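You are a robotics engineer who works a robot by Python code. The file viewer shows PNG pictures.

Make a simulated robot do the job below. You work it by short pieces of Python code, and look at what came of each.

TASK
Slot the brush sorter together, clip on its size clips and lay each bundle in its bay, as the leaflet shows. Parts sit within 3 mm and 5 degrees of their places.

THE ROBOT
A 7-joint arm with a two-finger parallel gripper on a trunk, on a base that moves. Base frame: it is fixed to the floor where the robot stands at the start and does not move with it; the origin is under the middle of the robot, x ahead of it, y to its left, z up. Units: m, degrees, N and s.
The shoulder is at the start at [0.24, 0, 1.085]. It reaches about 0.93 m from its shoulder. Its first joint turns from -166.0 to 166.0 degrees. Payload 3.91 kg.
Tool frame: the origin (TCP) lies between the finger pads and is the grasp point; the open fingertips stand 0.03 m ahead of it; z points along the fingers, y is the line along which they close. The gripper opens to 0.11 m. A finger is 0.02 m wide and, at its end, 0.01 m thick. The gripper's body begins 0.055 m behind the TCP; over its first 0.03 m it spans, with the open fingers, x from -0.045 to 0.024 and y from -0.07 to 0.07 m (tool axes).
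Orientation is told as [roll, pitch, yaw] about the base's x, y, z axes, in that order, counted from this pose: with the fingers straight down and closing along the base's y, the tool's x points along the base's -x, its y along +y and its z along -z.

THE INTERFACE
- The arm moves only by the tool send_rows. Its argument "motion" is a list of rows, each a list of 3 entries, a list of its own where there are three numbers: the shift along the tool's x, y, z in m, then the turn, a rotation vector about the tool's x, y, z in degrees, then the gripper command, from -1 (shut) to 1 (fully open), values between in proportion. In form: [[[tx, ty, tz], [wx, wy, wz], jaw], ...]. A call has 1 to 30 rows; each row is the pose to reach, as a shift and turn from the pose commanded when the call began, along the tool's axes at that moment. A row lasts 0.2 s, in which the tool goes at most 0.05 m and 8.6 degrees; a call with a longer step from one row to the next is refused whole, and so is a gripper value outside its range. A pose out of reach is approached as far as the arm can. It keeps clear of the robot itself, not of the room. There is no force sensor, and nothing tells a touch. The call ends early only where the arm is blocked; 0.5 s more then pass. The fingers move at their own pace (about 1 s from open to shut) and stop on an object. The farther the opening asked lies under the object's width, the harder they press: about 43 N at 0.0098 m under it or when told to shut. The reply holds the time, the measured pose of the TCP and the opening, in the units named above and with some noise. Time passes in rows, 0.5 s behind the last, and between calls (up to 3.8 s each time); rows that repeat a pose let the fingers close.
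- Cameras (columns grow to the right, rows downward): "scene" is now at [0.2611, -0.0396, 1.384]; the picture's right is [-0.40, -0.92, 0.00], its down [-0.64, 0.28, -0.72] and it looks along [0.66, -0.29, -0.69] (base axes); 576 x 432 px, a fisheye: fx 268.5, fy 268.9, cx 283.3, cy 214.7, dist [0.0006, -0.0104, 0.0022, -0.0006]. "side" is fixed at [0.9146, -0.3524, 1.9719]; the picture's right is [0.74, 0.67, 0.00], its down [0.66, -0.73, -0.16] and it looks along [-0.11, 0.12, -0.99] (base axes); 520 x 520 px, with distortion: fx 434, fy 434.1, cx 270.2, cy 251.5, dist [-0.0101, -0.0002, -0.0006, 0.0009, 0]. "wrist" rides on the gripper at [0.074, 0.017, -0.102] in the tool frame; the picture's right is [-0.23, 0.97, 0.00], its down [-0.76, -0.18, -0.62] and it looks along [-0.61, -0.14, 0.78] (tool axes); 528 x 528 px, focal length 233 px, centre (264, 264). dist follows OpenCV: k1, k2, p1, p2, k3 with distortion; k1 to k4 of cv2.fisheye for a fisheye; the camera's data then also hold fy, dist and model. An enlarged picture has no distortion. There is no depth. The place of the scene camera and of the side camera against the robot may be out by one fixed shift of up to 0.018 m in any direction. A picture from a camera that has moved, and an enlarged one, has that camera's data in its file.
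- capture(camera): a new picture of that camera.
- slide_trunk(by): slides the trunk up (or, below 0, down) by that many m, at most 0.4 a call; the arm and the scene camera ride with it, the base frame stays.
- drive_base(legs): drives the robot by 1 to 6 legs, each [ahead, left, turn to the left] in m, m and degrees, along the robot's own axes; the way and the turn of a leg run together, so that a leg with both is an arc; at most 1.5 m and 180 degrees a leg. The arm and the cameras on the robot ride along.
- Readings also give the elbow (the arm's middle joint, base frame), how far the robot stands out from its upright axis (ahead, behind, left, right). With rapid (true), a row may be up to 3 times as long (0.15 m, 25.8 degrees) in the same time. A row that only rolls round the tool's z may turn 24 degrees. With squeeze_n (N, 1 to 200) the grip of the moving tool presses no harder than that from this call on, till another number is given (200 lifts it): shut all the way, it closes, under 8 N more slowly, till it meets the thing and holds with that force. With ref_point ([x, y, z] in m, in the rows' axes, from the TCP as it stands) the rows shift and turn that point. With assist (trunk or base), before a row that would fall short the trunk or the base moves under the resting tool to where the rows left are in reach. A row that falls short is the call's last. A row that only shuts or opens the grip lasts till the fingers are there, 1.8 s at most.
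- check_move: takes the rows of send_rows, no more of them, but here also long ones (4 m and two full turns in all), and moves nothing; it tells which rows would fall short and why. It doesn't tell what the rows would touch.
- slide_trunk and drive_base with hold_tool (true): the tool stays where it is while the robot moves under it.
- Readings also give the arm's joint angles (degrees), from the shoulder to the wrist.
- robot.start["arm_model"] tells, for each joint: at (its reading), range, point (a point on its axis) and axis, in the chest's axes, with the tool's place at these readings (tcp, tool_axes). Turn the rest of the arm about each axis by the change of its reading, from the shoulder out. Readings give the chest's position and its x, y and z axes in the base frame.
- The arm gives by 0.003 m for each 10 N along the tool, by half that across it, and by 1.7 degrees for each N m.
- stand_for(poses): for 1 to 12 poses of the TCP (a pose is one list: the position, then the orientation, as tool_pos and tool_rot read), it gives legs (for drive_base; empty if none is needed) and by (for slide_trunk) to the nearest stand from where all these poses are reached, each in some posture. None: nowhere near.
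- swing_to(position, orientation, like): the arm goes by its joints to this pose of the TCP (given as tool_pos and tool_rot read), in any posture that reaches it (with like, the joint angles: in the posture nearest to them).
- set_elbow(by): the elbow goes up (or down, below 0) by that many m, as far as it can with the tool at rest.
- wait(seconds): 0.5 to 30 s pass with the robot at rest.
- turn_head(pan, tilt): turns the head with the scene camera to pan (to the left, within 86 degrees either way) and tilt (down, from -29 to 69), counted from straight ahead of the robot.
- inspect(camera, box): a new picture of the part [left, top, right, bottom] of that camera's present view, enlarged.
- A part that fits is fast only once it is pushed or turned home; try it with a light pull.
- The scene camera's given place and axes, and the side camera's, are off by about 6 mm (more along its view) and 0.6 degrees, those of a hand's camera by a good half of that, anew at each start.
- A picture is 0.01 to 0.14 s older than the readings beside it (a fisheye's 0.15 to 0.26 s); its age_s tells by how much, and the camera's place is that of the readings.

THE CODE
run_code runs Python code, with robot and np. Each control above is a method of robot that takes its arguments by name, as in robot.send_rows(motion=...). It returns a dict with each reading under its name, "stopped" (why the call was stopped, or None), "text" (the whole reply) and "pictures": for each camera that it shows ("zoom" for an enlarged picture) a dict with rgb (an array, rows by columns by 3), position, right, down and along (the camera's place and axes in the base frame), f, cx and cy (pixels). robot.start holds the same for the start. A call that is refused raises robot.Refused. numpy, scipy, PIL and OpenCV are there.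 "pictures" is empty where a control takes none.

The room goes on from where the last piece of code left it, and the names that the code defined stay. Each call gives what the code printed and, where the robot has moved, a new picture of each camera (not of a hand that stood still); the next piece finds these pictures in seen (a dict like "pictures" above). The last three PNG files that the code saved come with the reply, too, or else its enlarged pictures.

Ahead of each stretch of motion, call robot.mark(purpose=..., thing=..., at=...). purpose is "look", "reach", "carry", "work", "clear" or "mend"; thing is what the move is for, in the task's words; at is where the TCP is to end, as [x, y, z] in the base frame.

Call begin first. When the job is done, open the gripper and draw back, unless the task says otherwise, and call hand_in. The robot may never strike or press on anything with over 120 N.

Request:
begin()

```text
The code runs in /workdir/runs/start0.
t: 0.0
tool_pos: [0.5509, -0.0808, 1.0881]
tool_rot: [0.0, 0.0, 0.0]
width: 0.1101
joint angles: [-49.7, 98.9, 57.4, 127.5, 61.8, 109.2, 94.8]
elbow: [0.491, 0.2478, 1.1562]
trunk travel left (down, up): [-0.6, 0.082]
robot x, y, heading: [0.0024, 0.0008, 0.0]
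stands out: [0.595, 0.34, 0.34, 0.34]
chest position: [0.1401, 0.0002, 1.0848]
chest axes: [[1.0, 0.0, 0.0], [0.0, 1.0, 0.0], [0.0, 0.0, 1.0]]
head pan, tilt: [-23.5, 43.9]
at 0 s; pictures: scene, wrist, side
```

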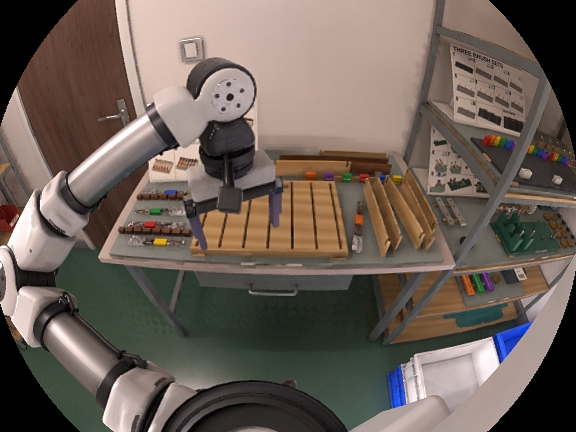

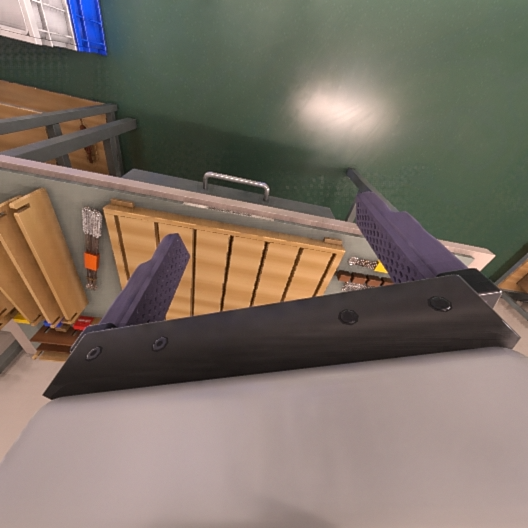

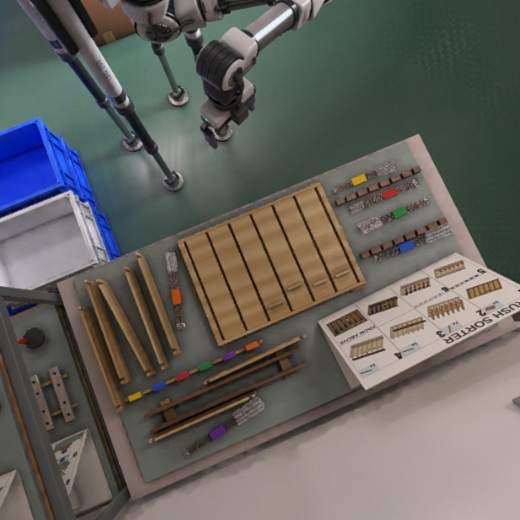

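```python
import cv2
from PIL import Image
print(robot.start.keys())
print(robot.start['arm_model'])
for k,p in robot.start['pictures'].items():
    print(k,{a:b for a,b in p.items() if a!='rgb'})
r=robot.inspect(camera='side',box=[315,245,520,400])
print(r['text'])
print({a:b for a,b in r['pictures']['zoom'].items() if a!='rgb'}, r['pictures']['zoom']['rgb'].shape)
```

```text
dict_keys(['stopped', 'text', 't', 'tool_pos', 'tool_rot', 'width', 'joint angles', 'elbow', 'trunk travel left (down, up)', 'robot x, y, heading', 'stands out', 'chest position', 'chest axes', 'head pan, tilt', 'pictures', 'arm_model'])
{'at': [-49.74, 98.87, 57.4, 127.49, 61.82, 109.16, 94.78], 'range': [[-164.0, 164.0], [-66.0, 124.0], [-147.0, 147.0], [2.0, 147.0], [-164.0, 164.0], [-115.0, 115.0], [-172.0, 172.0]], 'point': [[0.1, 0.0, 0.1], [0.1, 0.0, 0.0], [0.169, 0.0814, 0.0166], [0.3507, 0.25, 0.0743], [0.3903, 0.1496, 0.1279], [0.4096, -0.0808, 0.2083], [0.4096, -0.0808, 0.1383]], 'axis': [[0.0, 0.0, -1.0], [0.7631, -0.6463, 0.0], [0.6385, 0.754, 0.1541], [0.4951, -0.2492, -0.8323], [0.0788, -0.9412, 0.3286], [0.9965, 0.0836, 0.0003], [0.0003, -0.0003, -1.0]], 'slides': [False, False, False, False, False, False, False], 'tcp': [0.4096, -0.0808, 0.0033], 'tool_axes': [[-1.0, -0.0003, -0.0003], [-0.0003, 1.0, -0.0003], [0.0003, -0.0003, -1.0]]}
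scene {'position': array([ 0.2611, -0.0396,  1.384 ]), 'right': array([-0.3989, -0.917 ,  0.    ]), 'down': array([-0.6363,  0.2768, -0.7201]), 'along': array([ 0.6603, -0.2872, -0.6939]), 'f': 268.5, 'cx': 283.3, 'cy': 214.7, 'fy': 268.9, 'dist': array([ 0.0006, -0.0104,  0.0022, -0.0006]), 'model': 'fisheye', 'age_s': 0.201}
wrist {'position': array([ 0.4753, -0.0627,  1.1913]), 'right': array([ 0.2267,  0.9739, -0.001 ]), 'down': array([ 0.7608, -0.1764,  0.6246]), 'along': array([ 0.6082, -0.1425, -0.7809]), 'f': 233.3, 'cx': 264.0, 'cy': 264.0, 'age_s': 0.031}
side {'position': array([ 0.9146, -0.3524,  1.9719]), 'right': array([0.743 , 0.6693, 0.    ]), 'down': array([ 0.6603, -0.733 , -0.1637]), 'along': array([-0.1095,  0.1216, -0.9865]), 'f': 434.0, 'cx': 270.2, 'cy': 251.5, 'fy': 434.1, 'dist': array([-0.0101, -0.0002, -0.0006,  0.0009,  0.    ]), 'model': 'radial', 'age_s': 0.05}
2.53 times; it has an f, cx and cy of its own
{'position': array([ 0.9146, -0.3524,  1.9719]), 'right': array([0.743 , 0.6693, 0.    ]), 'down': array([ 0.6603, -0.733 , -0.1637]), 'along': array([-0.1095,  0.1216, -0.9865]), 'f': 1096.4, 'cx': -113.2, 'cy': 79.7, 'age_s': 0.05} (520, 520, 3)
at 0 s; pictures: 002_zoom.png
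```

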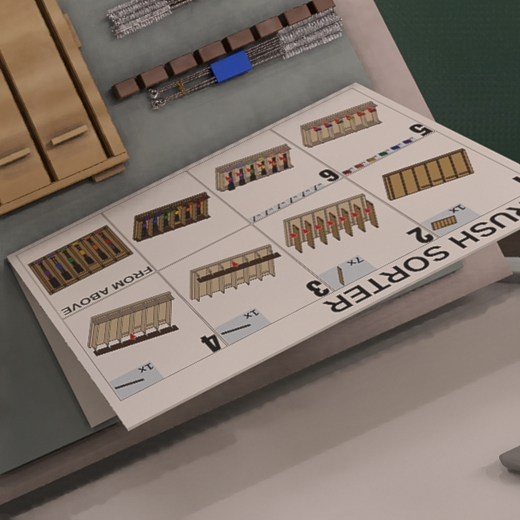

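```python
def Z(cam,box,name=None,rot=0,scale=1):
    r=robot.inspect(camera=cam,box=[int(b) for b in box])
    p=r['pictures']['zoom']
    if name:
        im=Image.fromarray(p['rgb'])
        if scale!=1: im=im.resize((int(im.width*scale),int(im.height*scale)),Image.LANCZOS)
        if rot: im=im.rotate(rot,Image.BICUBIC,expand=True)
        im.save(name)
    return p
a=Z('side',[320,295,406,381],'a.png',rot=160,scale=2)
b=Z('side',[380,270,466,356],'b.png',rot=160,scale=2)
c=Z('side',[430,250,516,336],'c.png',rot=160,scale=2)
```

```text
at 0 s; pictures: a.png, b.png, c.png
```

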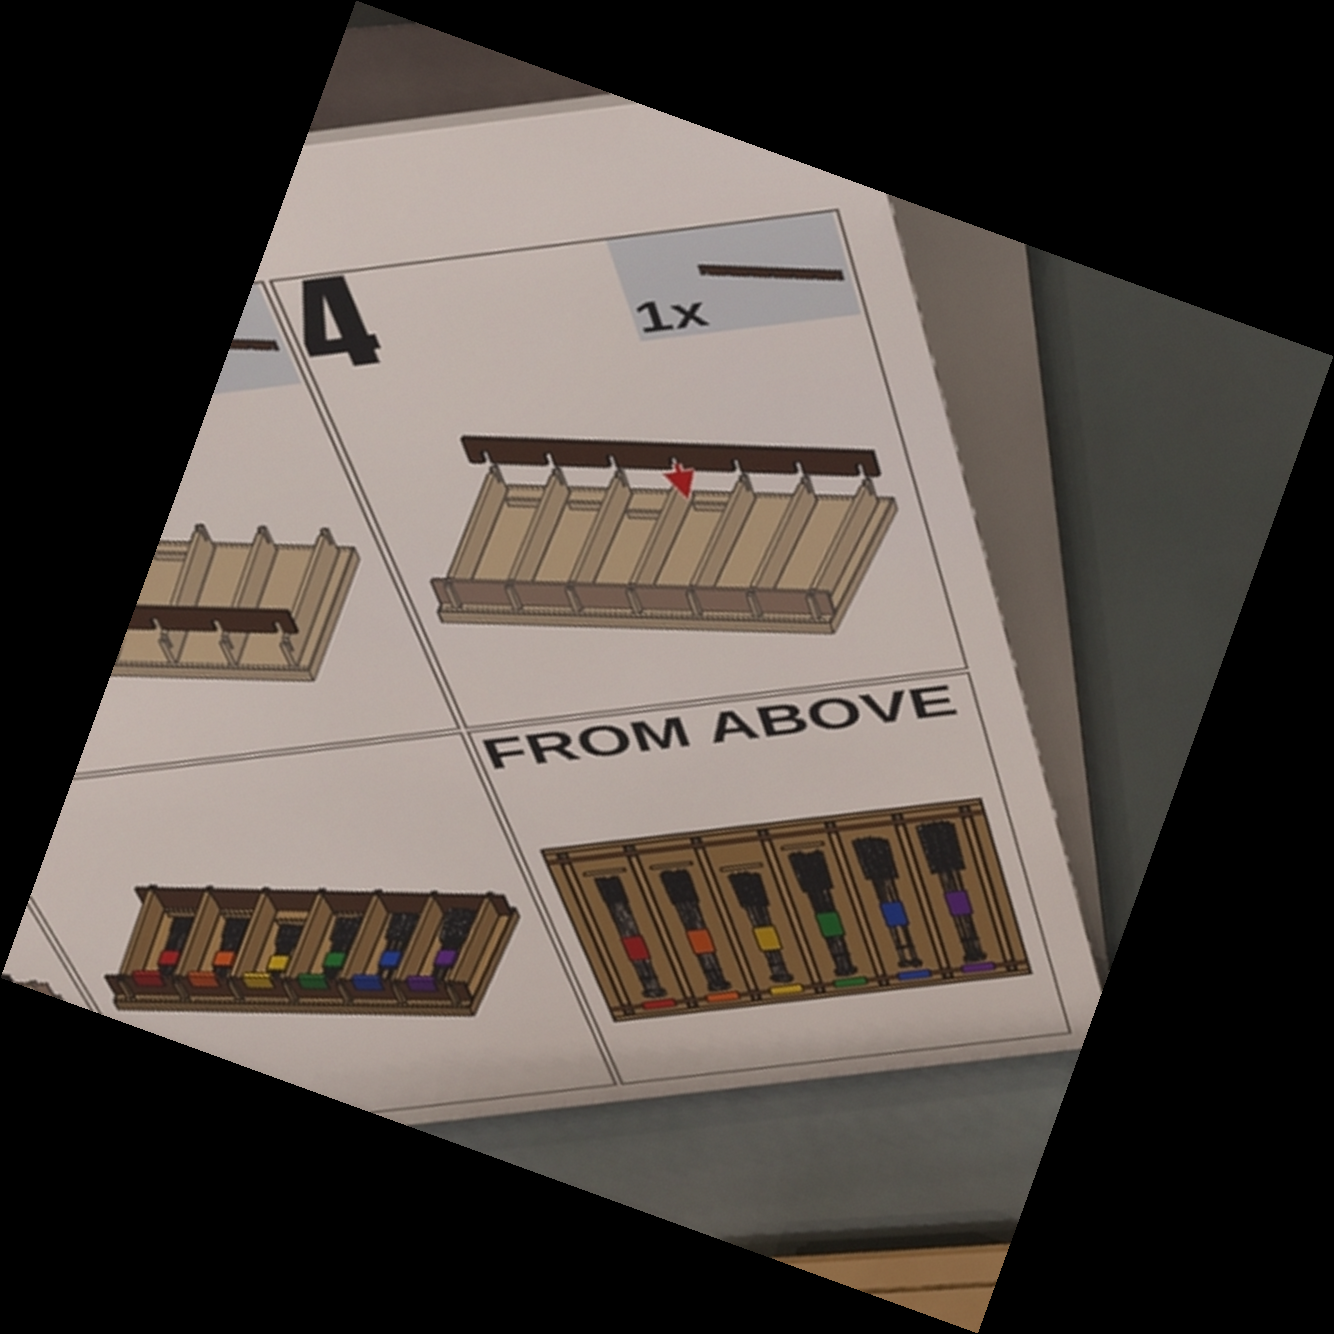

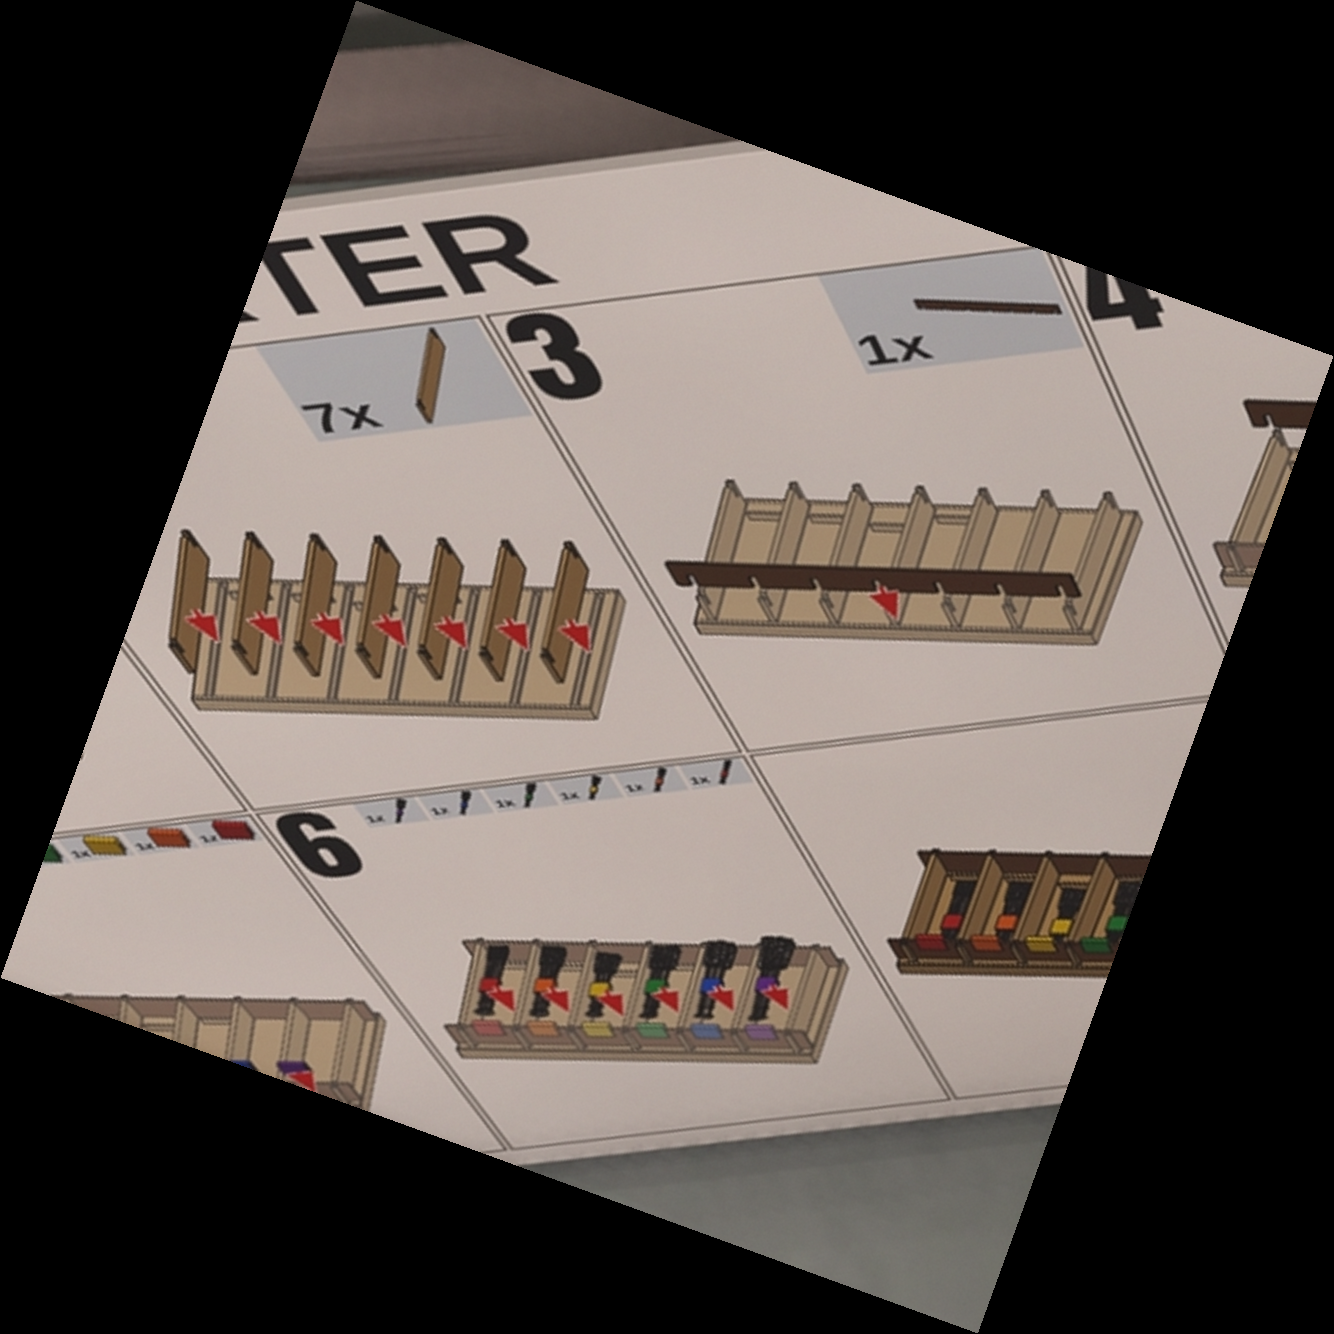

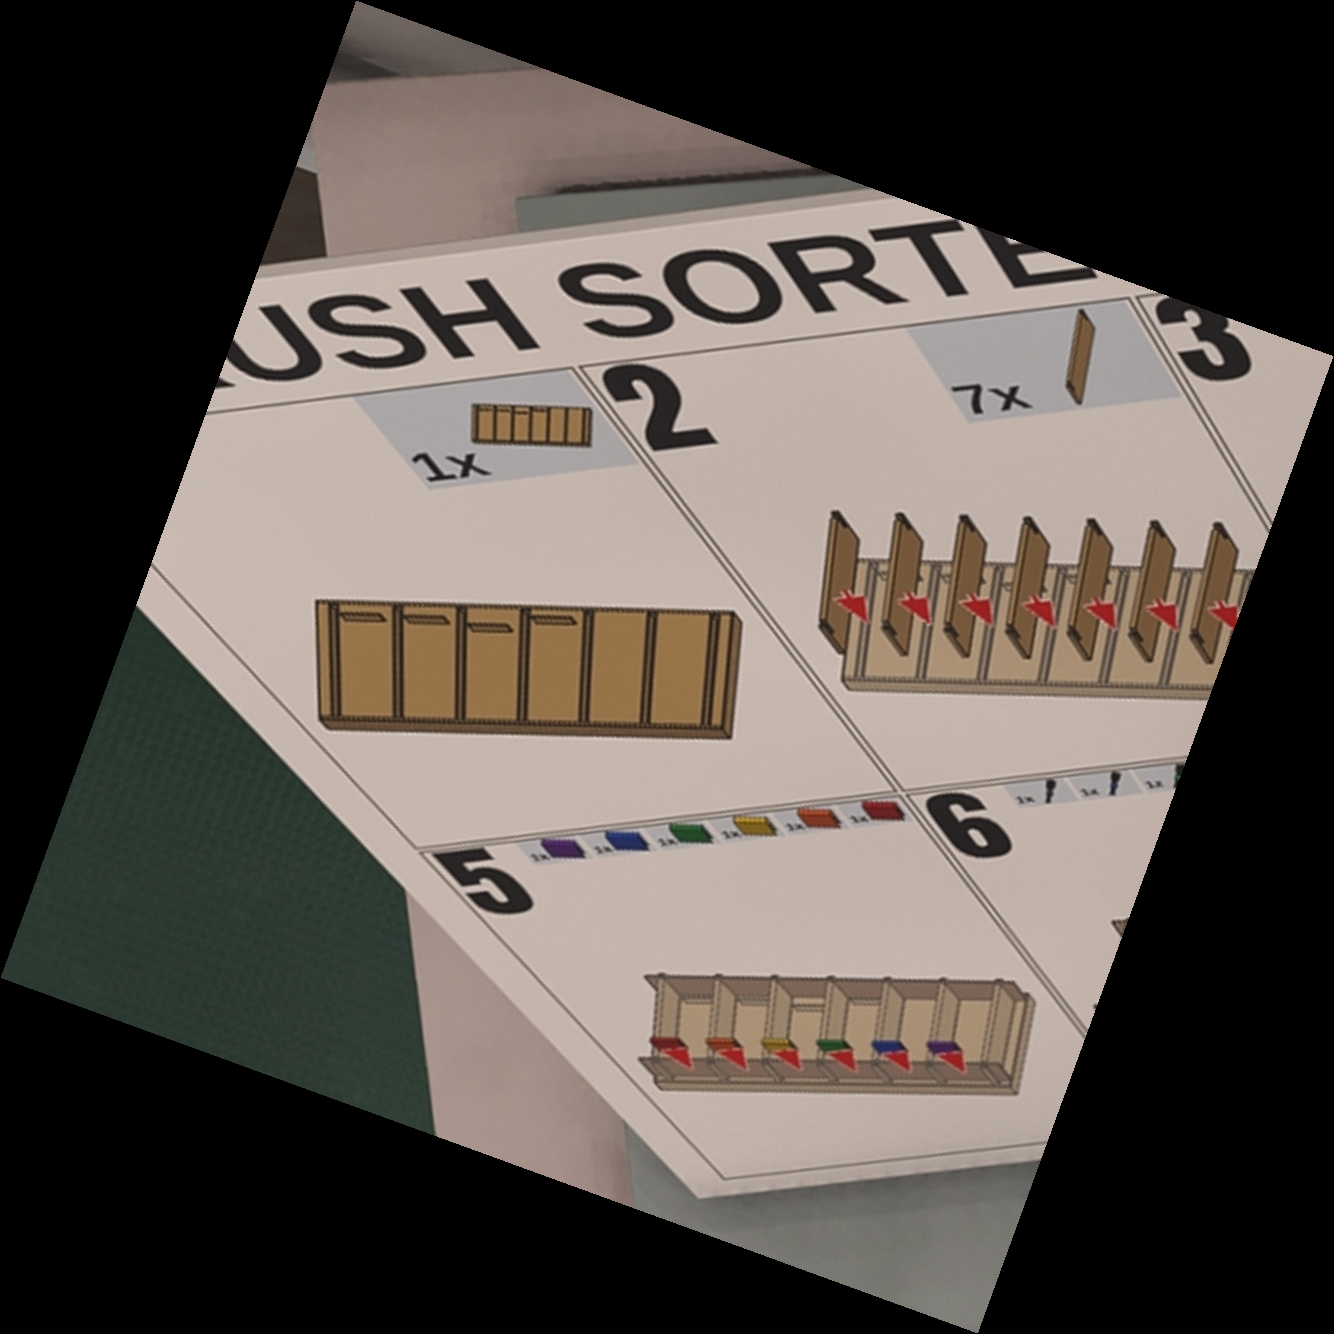

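```python
a=Z('side',[60,240,230,410],'a.png',scale=2)
b=Z('side',[120,320,320,490],'b.png',scale=2)
c=Z('side',[320,140,470,290],'c.png',scale=2)
```

```text
at 0 s; pictures: a.png, b.png, c.png
```

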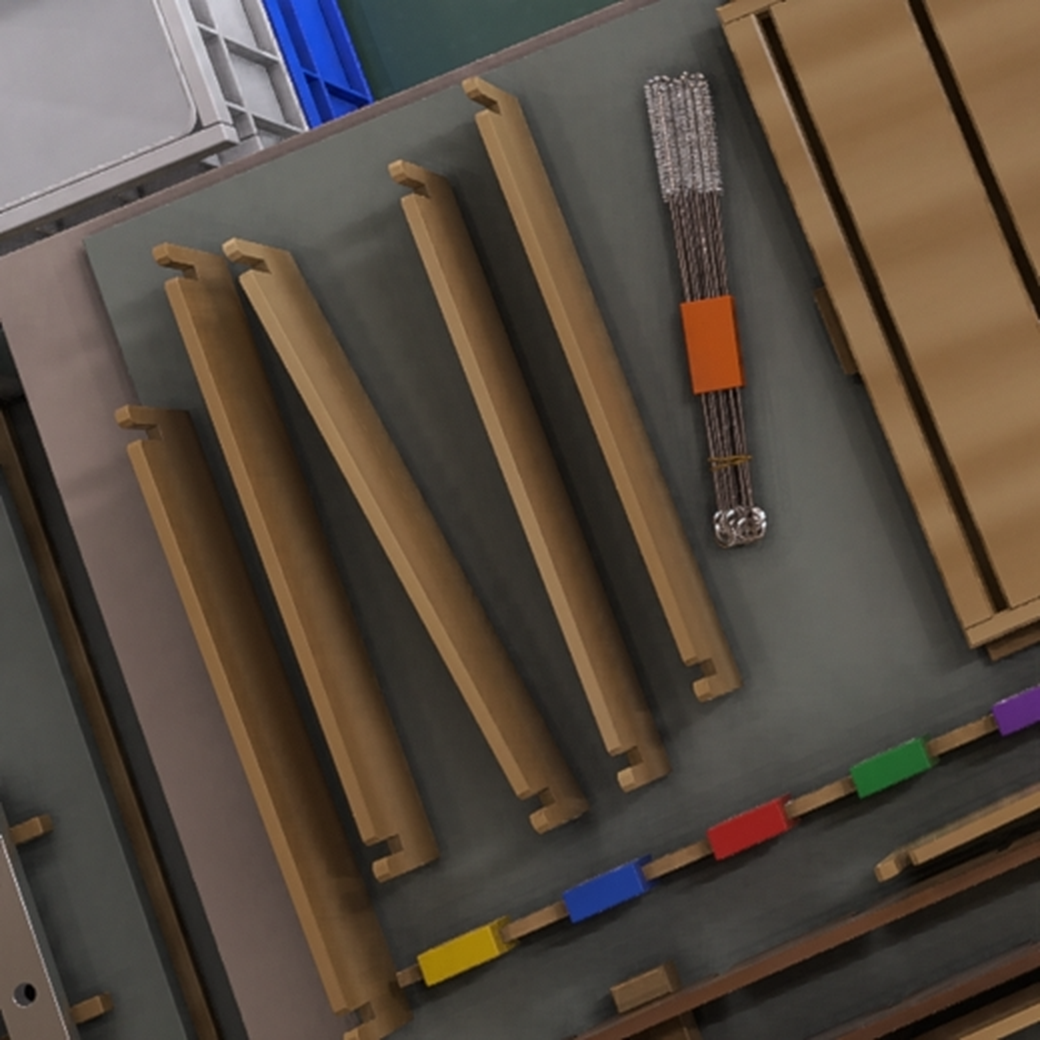

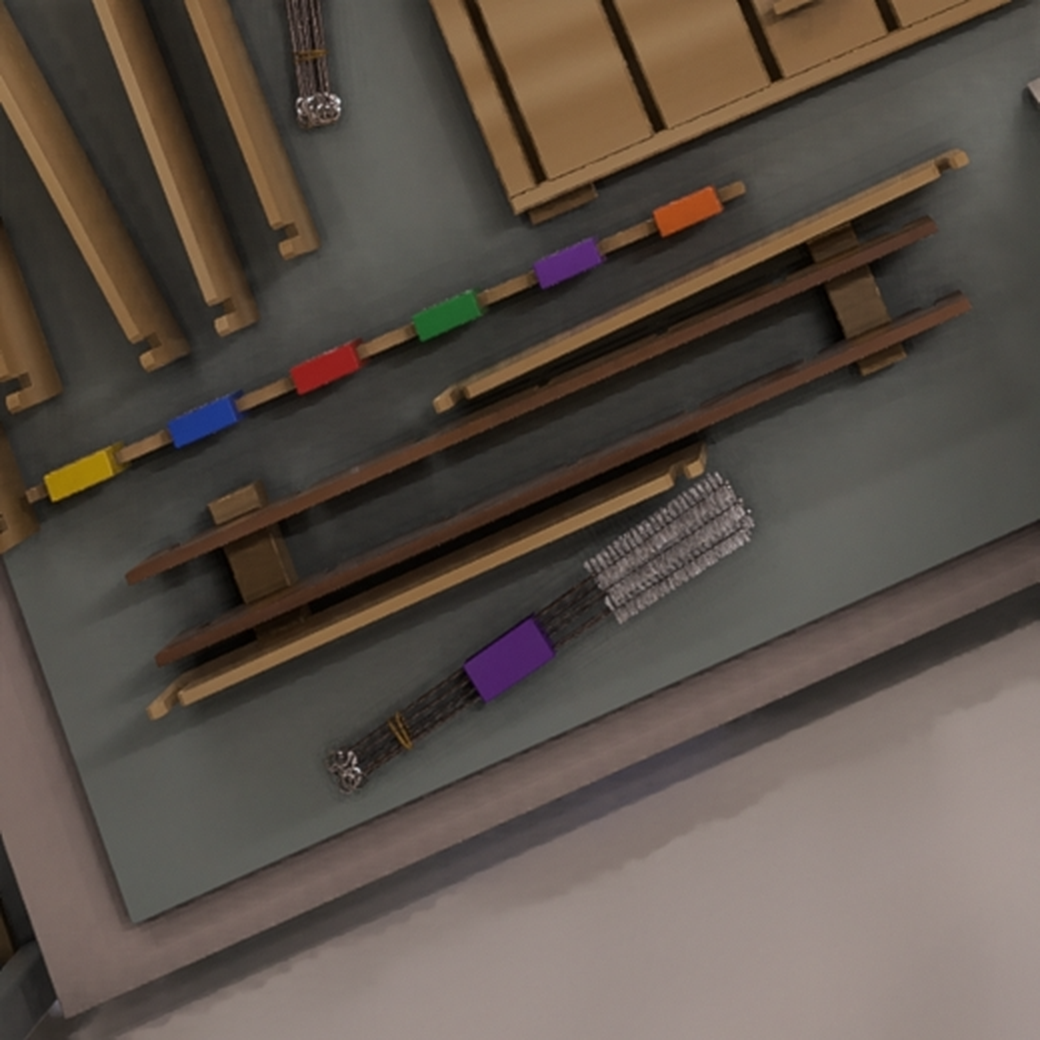

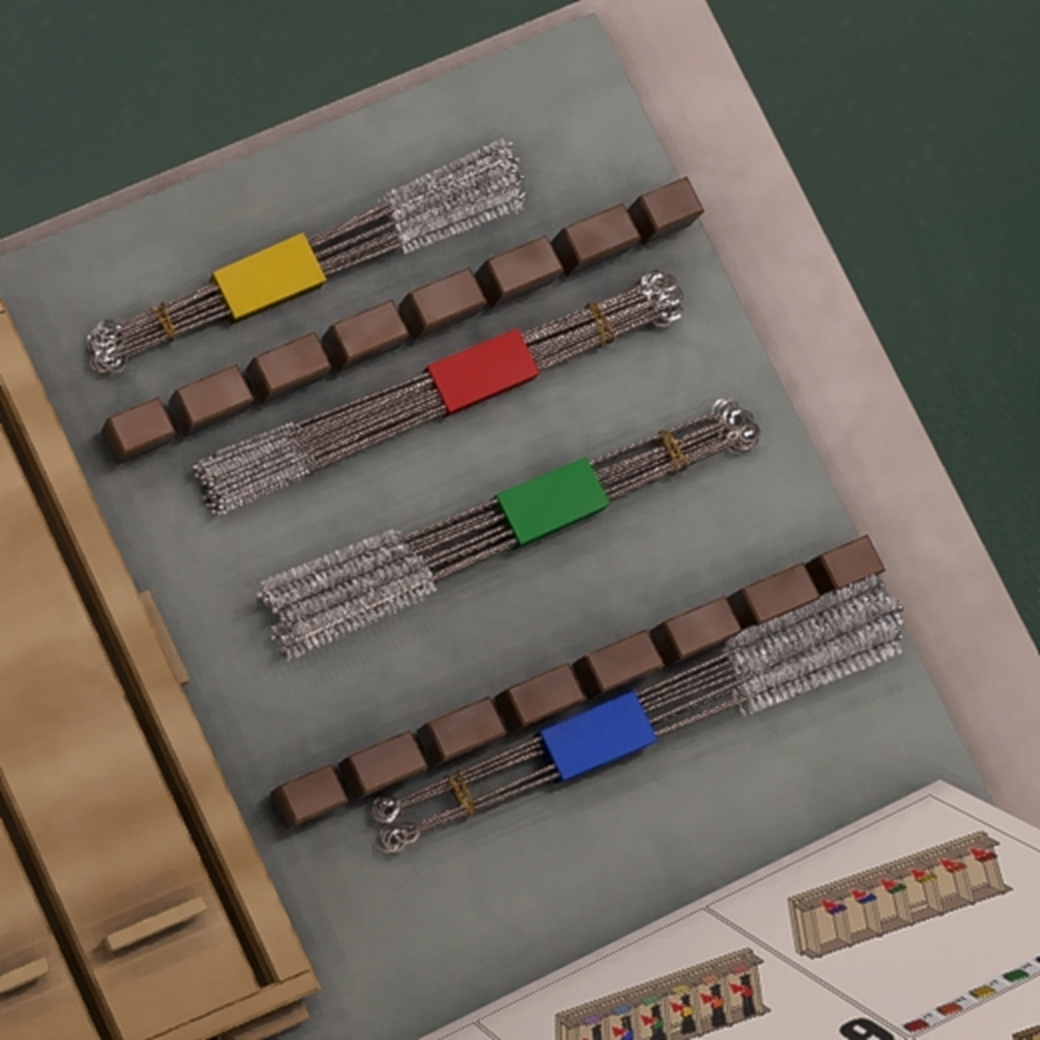

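```python
a=Z('scene',[340,160,450,270],'a.png',scale=2)
b=Z('scene',[270,130,410,220],'b.png',scale=2)
c=Z('scene',[105,160,225,270],'c.png',scale=2)
```

```text
at 0 s; pictures: a.png, b.png, c.png
```

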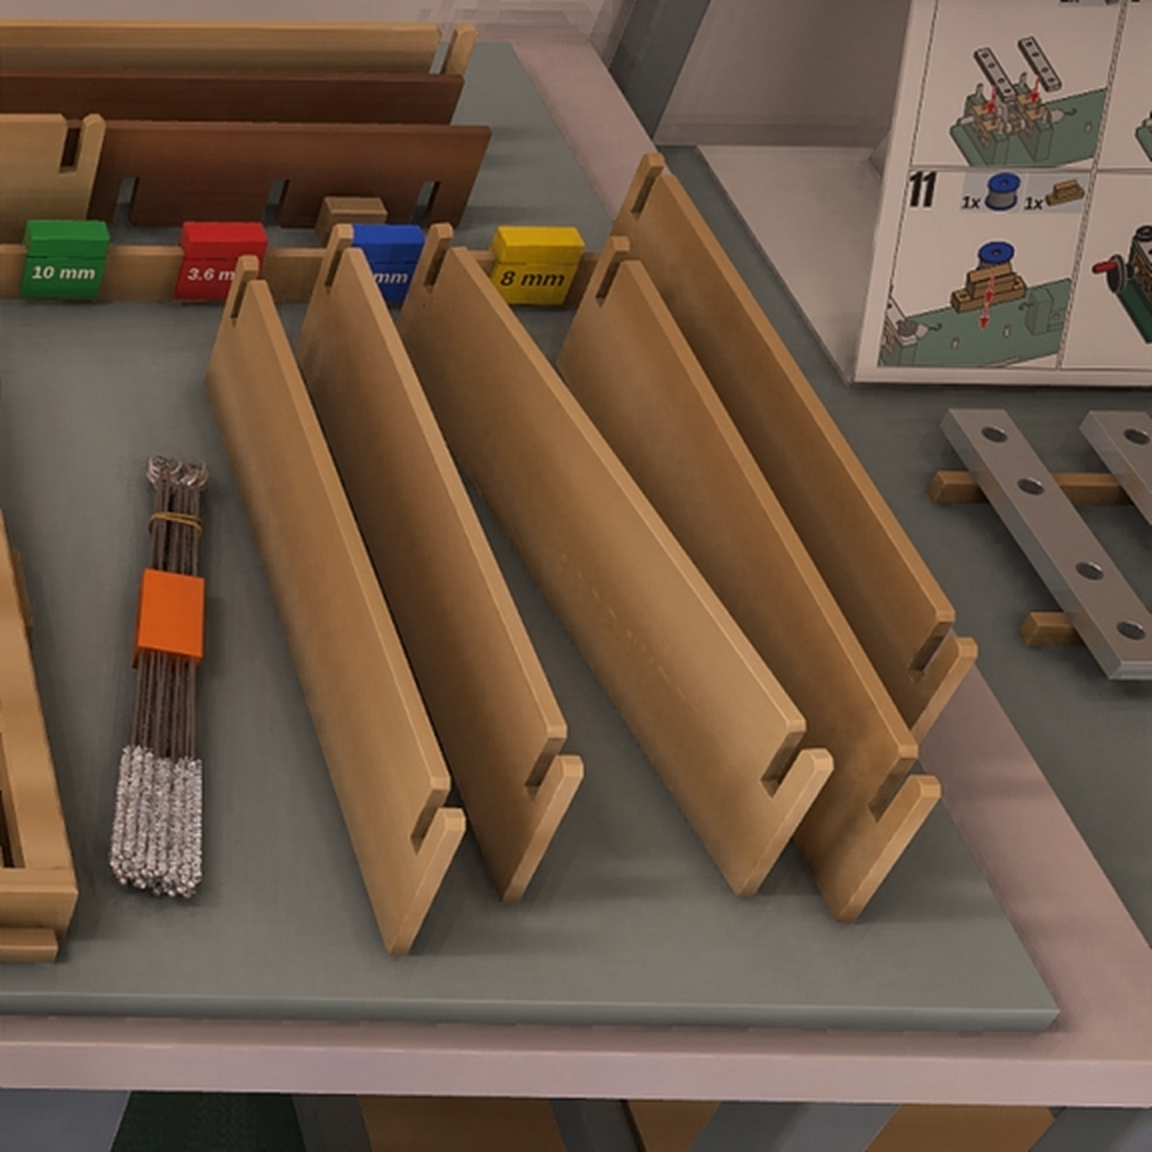

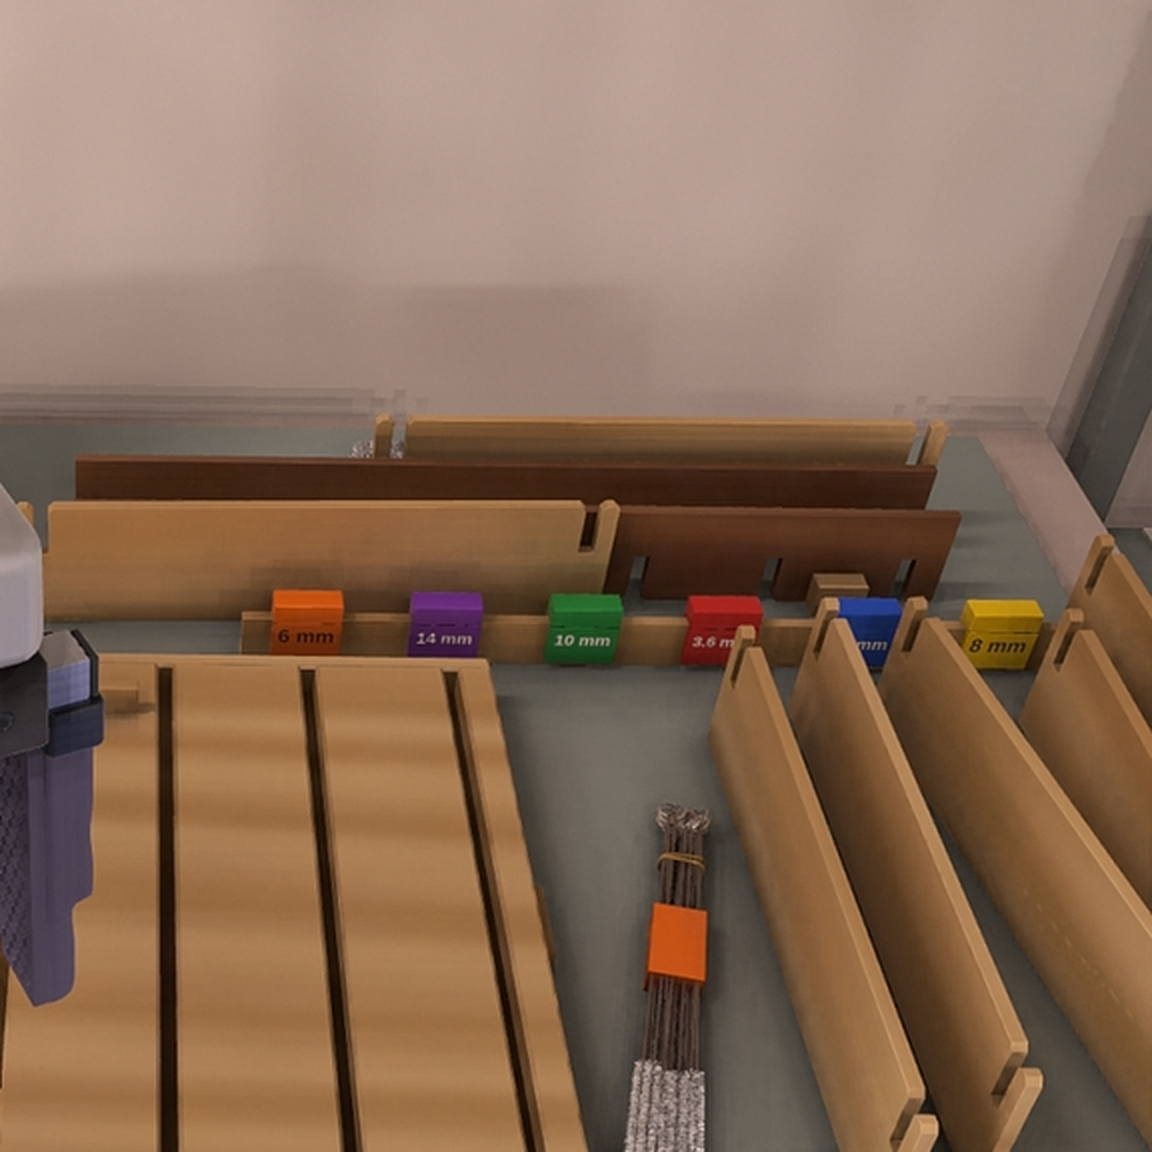

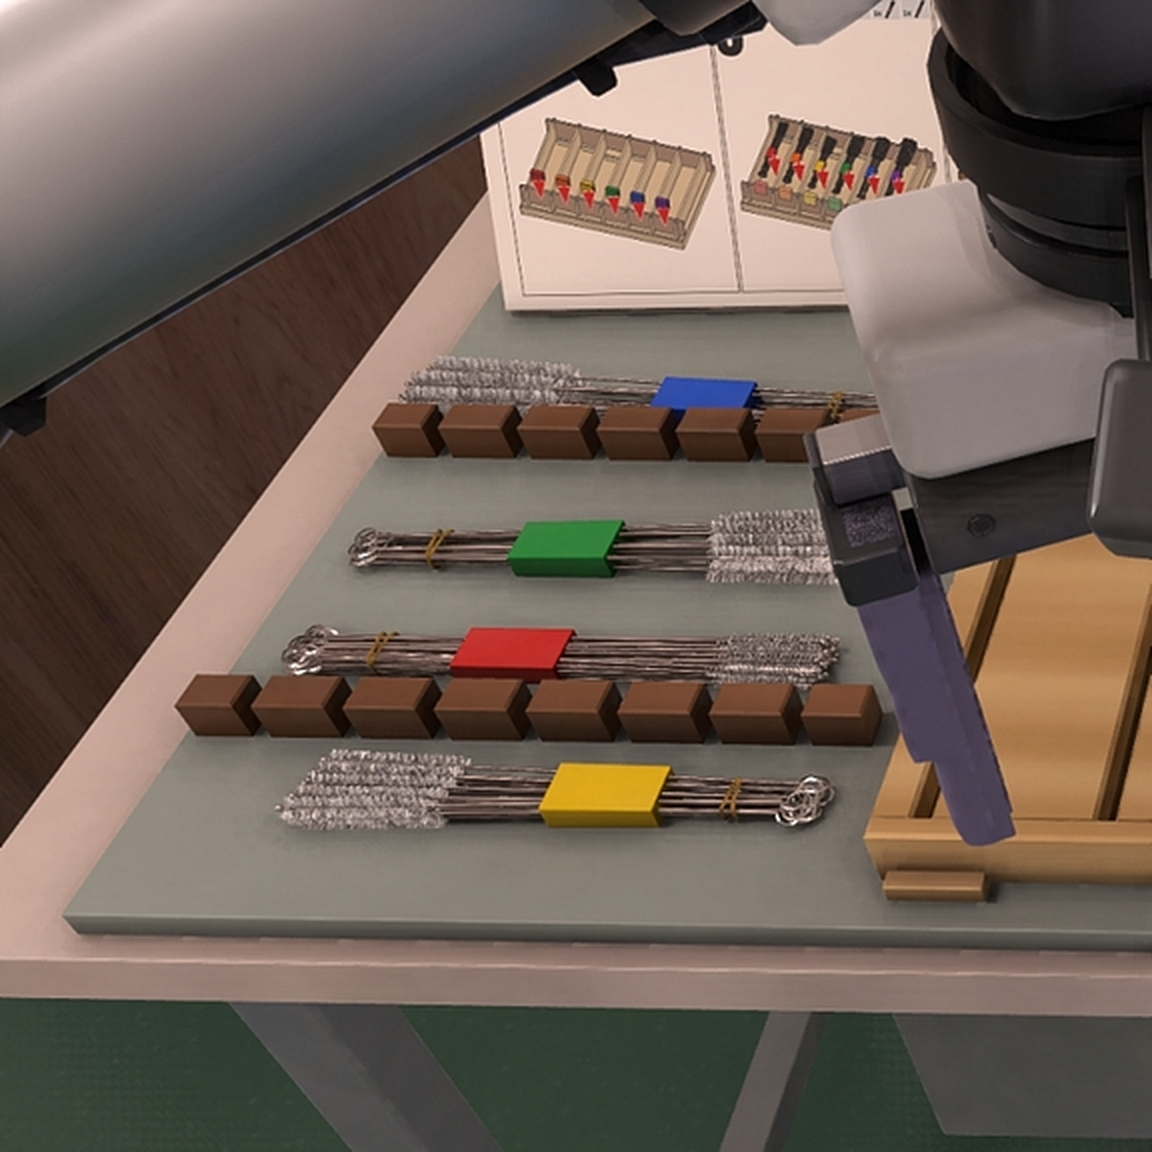

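```python
import os,pickle
def ray(p,u,v):
    d=p['along']+p['right']*(u-p['cx'])/p['f']+p['down']*(v-p['cy'])/p.get('fy',p['f'])
    return d/np.linalg.norm(d)
def onz(p,u,v,z):
    d=ray(p,u,v); return p['position']+d*(z-p['position'][2])/d[2]
def proj(p,X):
    X=np.atleast_2d(X)-p['position']
    z=X@p['along']
    return np.stack([p['cx']+p['f']*(X@p['right'])/z,p['cy']+p.get('fy',p['f'])*(X@p['down'])/z],-1)
def tri(obs):
    A=np.zeros((3,3));b=np.zeros(3)
    for p,u,v in obs:
        d=ray(p,u,v);M=np.eye(3)-np.outer(d,d);A+=M;b+=M@p['position']
    X=np.linalg.solve(A,b)
    return X,[np.linalg.norm(np.cross(X-p['position'],ray(p,u,v))) for p,u,v in obs]
def info(p): return {a:b for a,b in p.items() if a!='rgb'}
s1=Z('side',[165,165,375,375],'a.png',scale=2)
s2=Z('scene',[185,150,365,330],'b.png',scale=2)
print(info(s1));print(info(s2))
```

```text
{'position': array([ 0.9146, -0.3524,  1.9719]), 'right': array([0.743 , 0.6693, 0.    ]), 'down': array([ 0.6603, -0.733 , -0.1637]), 'along': array([-0.1095,  0.1216, -0.9865]), 'f': 1072.7, 'cx': 260.6, 'cy': 214.0, 'age_s': 0.05}
{'position': array([ 0.2611, -0.0396,  1.384 ]), 'right': array([-0.3989, -0.917 ,  0.    ]), 'down': array([-0.6363,  0.2768, -0.7201]), 'along': array([ 0.6603, -0.2872, -0.6939]), 'f': 770.9, 'cx': 316.6, 'cy': 201.4, 'age_s': 0.201}
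at 0 s; pictures: a.png, b.png
```

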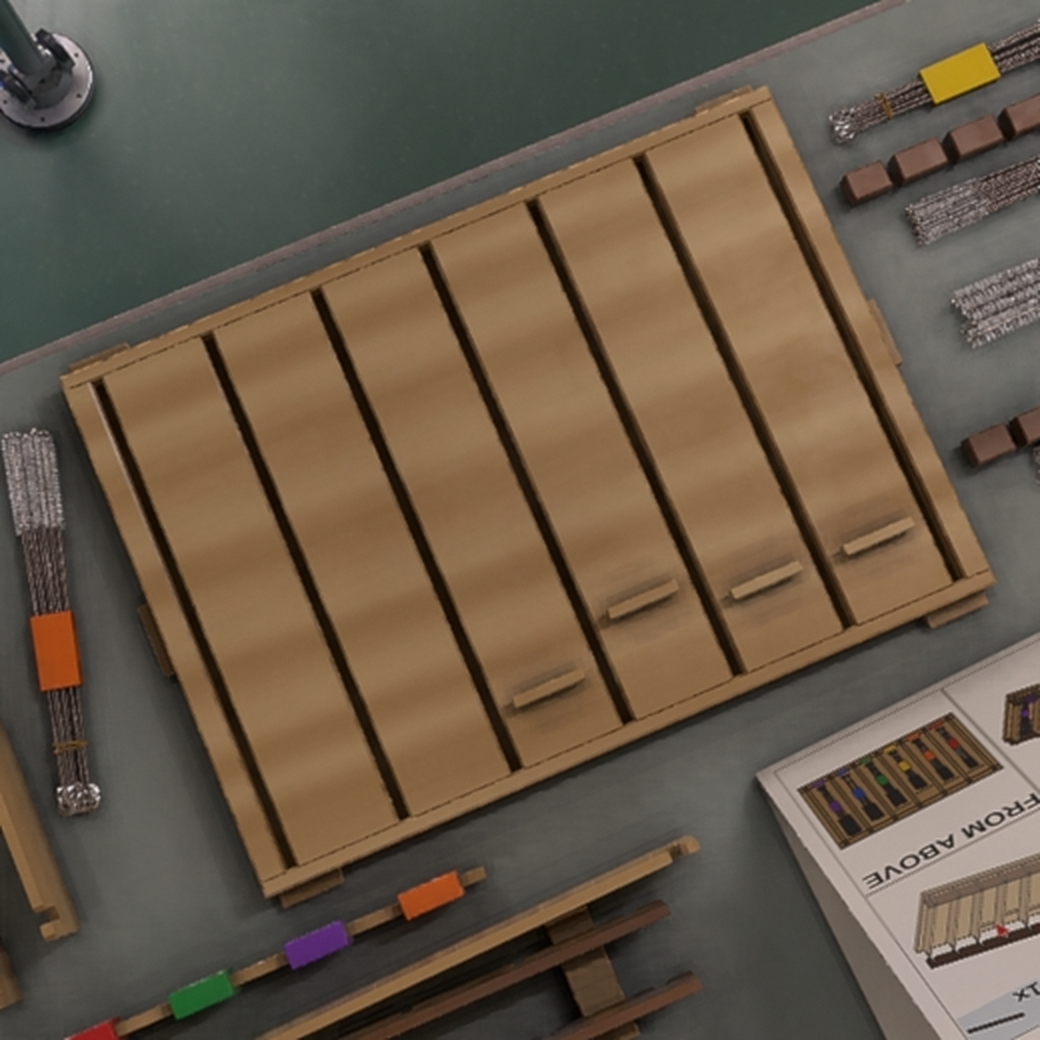

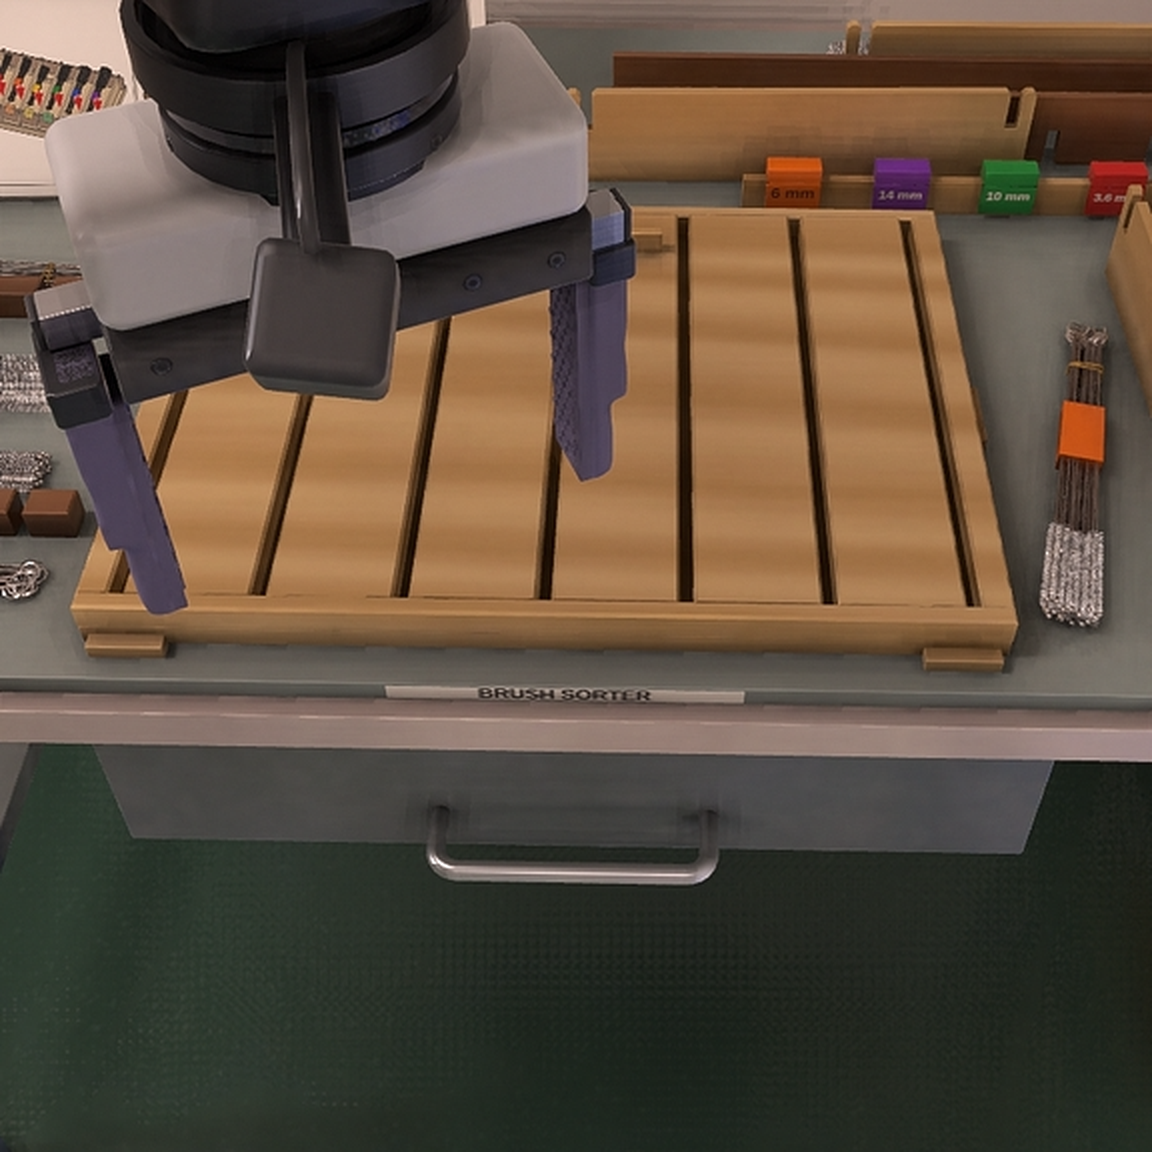

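```python
def h(u,v): return ((u+0.5)/2-0.5,(v+0.5)/2-0.5)
for a,b in [((62,378),(1016,624)),((768,87),(71,606)),((266,897),(933,211))]:
    print(tri([(s1,*h(*a)),(s2,*h(*b))]))
w=Z('wrist',[90,170,360,300],'a.png',scale=2)
print(info(w))
```

```text
(array([ 0.58453226, -0.36085749,  0.83892229]), [np.float64(0.003906632698263772), np.float64(0.003906632698263981)])
(array([0.76179129, 0.01910733, 0.83762623]), [np.float64(0.0006216932053804897), np.float64(0.0006216932053806019)])
(array([ 0.854097  , -0.48460814,  0.84377072]), [np.float64(0.0020075258896749184), np.float64(0.0020075258896747683)])
{'position': array([ 0.4753, -0.0627,  1.1913]), 'right': array([ 0.2267,  0.9739, -0.001 ]), 'down': array([ 0.7608, -0.1764,  0.6246]), 'along': array([ 0.6082, -0.1425, -0.7809]), 'f': 456.1, 'cx': 340.3, 'cy': 320.7, 'age_s': 0.031}
at 0 s; pictures: a.png
```

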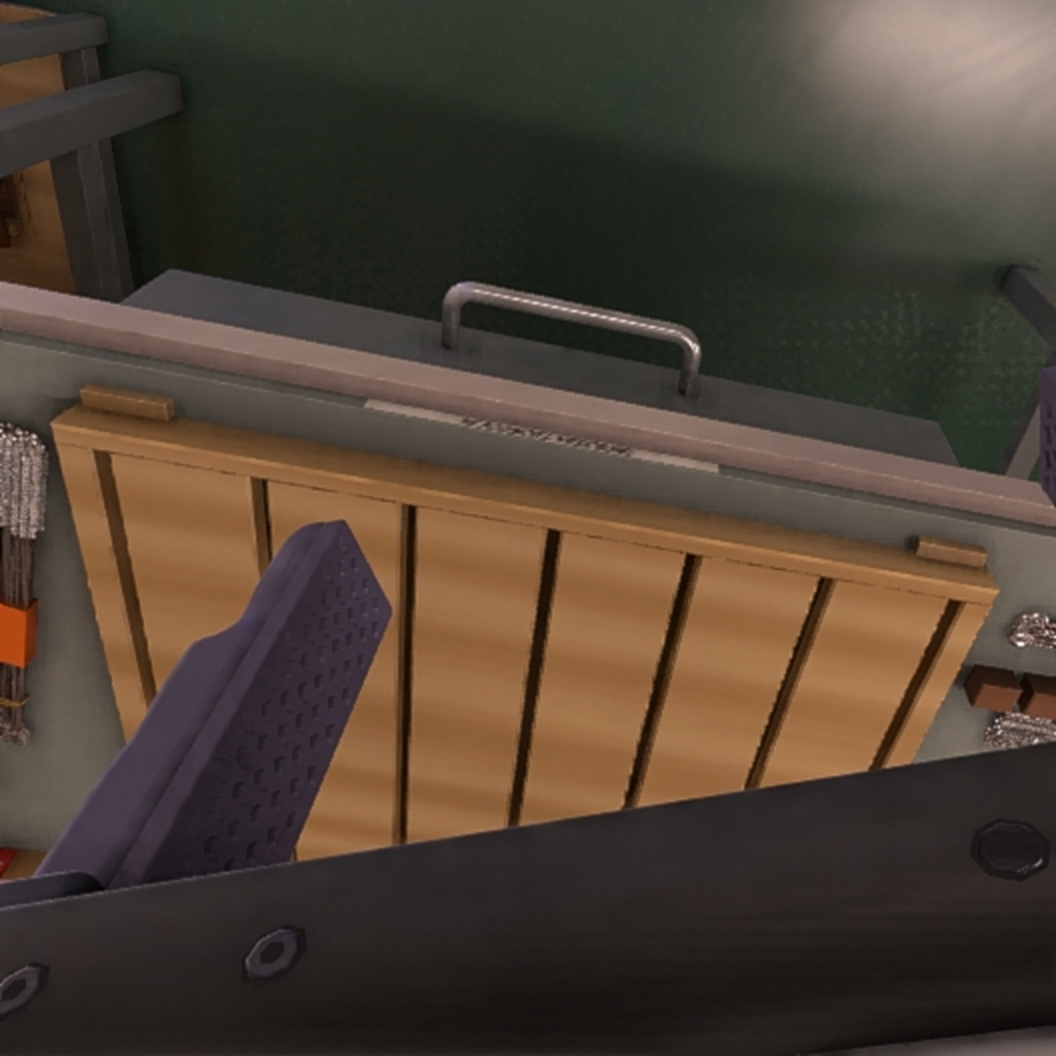

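```python
import time
def mosaic(cam,box,step=None,zoom=6):
    W={'side':520,'scene':576,'wrist':528}[cam]; H={'side':520,'scene':432,'wrist':528}[cam]
    s=int(W/zoom); step=step or int(s*0.85)
    tiles=[]
    xs=list(range(box[0],max(box[2]-s,box[0])+step,step)); ys=list(range(box[1],max(box[3]-s,box[1])+step,step))
    for y in ys:
        for x in xs:
            x0=min(x,W-s);y0=min(y,H-s)
            tiles.append(Z(cam,[x0,y0,x0+s,y0+s]))
    return tiles
def sample(tiles,P):
    # P: HxWx3 world points
    out=np.zeros(P.shape[:2]+(3,),np.float32);best=np.full(P.shape[:2],-1.0)
    Q=P.reshape(-1,3)
    for p in tiles:
        uv=proj(p,Q).reshape(P.shape[:2]+(2,)).astype(np.float32)
        hh,ww=p['rgb'].shape[:2]
        m=np.minimum(np.minimum(uv[...,0],ww-1-uv[...,0]),np.minimum(uv[...,1],hh-1-uv[...,1]))
        k=(m>best)&(m>=0)
        if k.any():
            im=cv2.remap(p['rgb'],uv[...,0],uv[...,1],cv2.INTER_CUBIC)
            out[k]=im[k];best[k]=m[k]
    return out.astype(np.uint8)
t0=time.time()
SIDE0=mosaic('side',[55,130,480,495])
print(len(SIDE0),time.time()-t0)
SCENE0=mosaic('scene',[100,135,460,275])
print(len(SCENE0),time.time()-t0)
pickle.dump((SIDE0,SCENE0),open('start_tiles.pkl','wb'))
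ang=np.radians(-25.0)
O=np.array([0.673,-0.171,0.0]); U=np.array([np.cos(ang),np.sin(ang),0]); V=np.array([-np.sin(ang),np.cos(ang),0]); EZ=np.array([0,0,1.])
def T(u,v,z): return O+U*u+V*v+EZ*z
def Ti(X): X=np.asarray(X)-O; return np.stack([X@U,X@V,X[...,2]],-1)
def ortho(tiles,u0,u1,v0,v1,z,res=0.001,name=None,grid=None):
    us=np.arange(u1,u0,-res);vs=np.arange(v1,v0,-res)
    P=O+us[:,None,None]*U+vs[None,:,None]*V+EZ*z
    im=sample(tiles,P)
    if grid:
        im=im.copy()
        for u in np.arange(np.ceil(u0/grid)*grid,u1,grid):
            y=int(round((u1-u)/res)); cv2.line(im,(0,y),(12,y),(0,255,255),1); cv2.putText(im,'%d'%round(u*1000),(14,y+4),0,0.4,(0,255,255),1)
        for v in np.arange(np.ceil(v0/grid)*grid,v1,grid):
            x=int(round((v1-v)/res)); cv2.line(im,(x,0),(x,12),(0,255,255),1); cv2.putText(im,'%d'%round(v*1000),(x-12,24),0,0.4,(0,255,255),1)
    if name: Image.fromarray(im).save(name)
    return im
ortho(SIDE0,-0.08,0.58,-0.6,0.55,0.84,0.0008,'a.png',0.05);
```

```text
30 30.470534563064575
10 47.92913508415222
at 0 s; pictures: a.png
```

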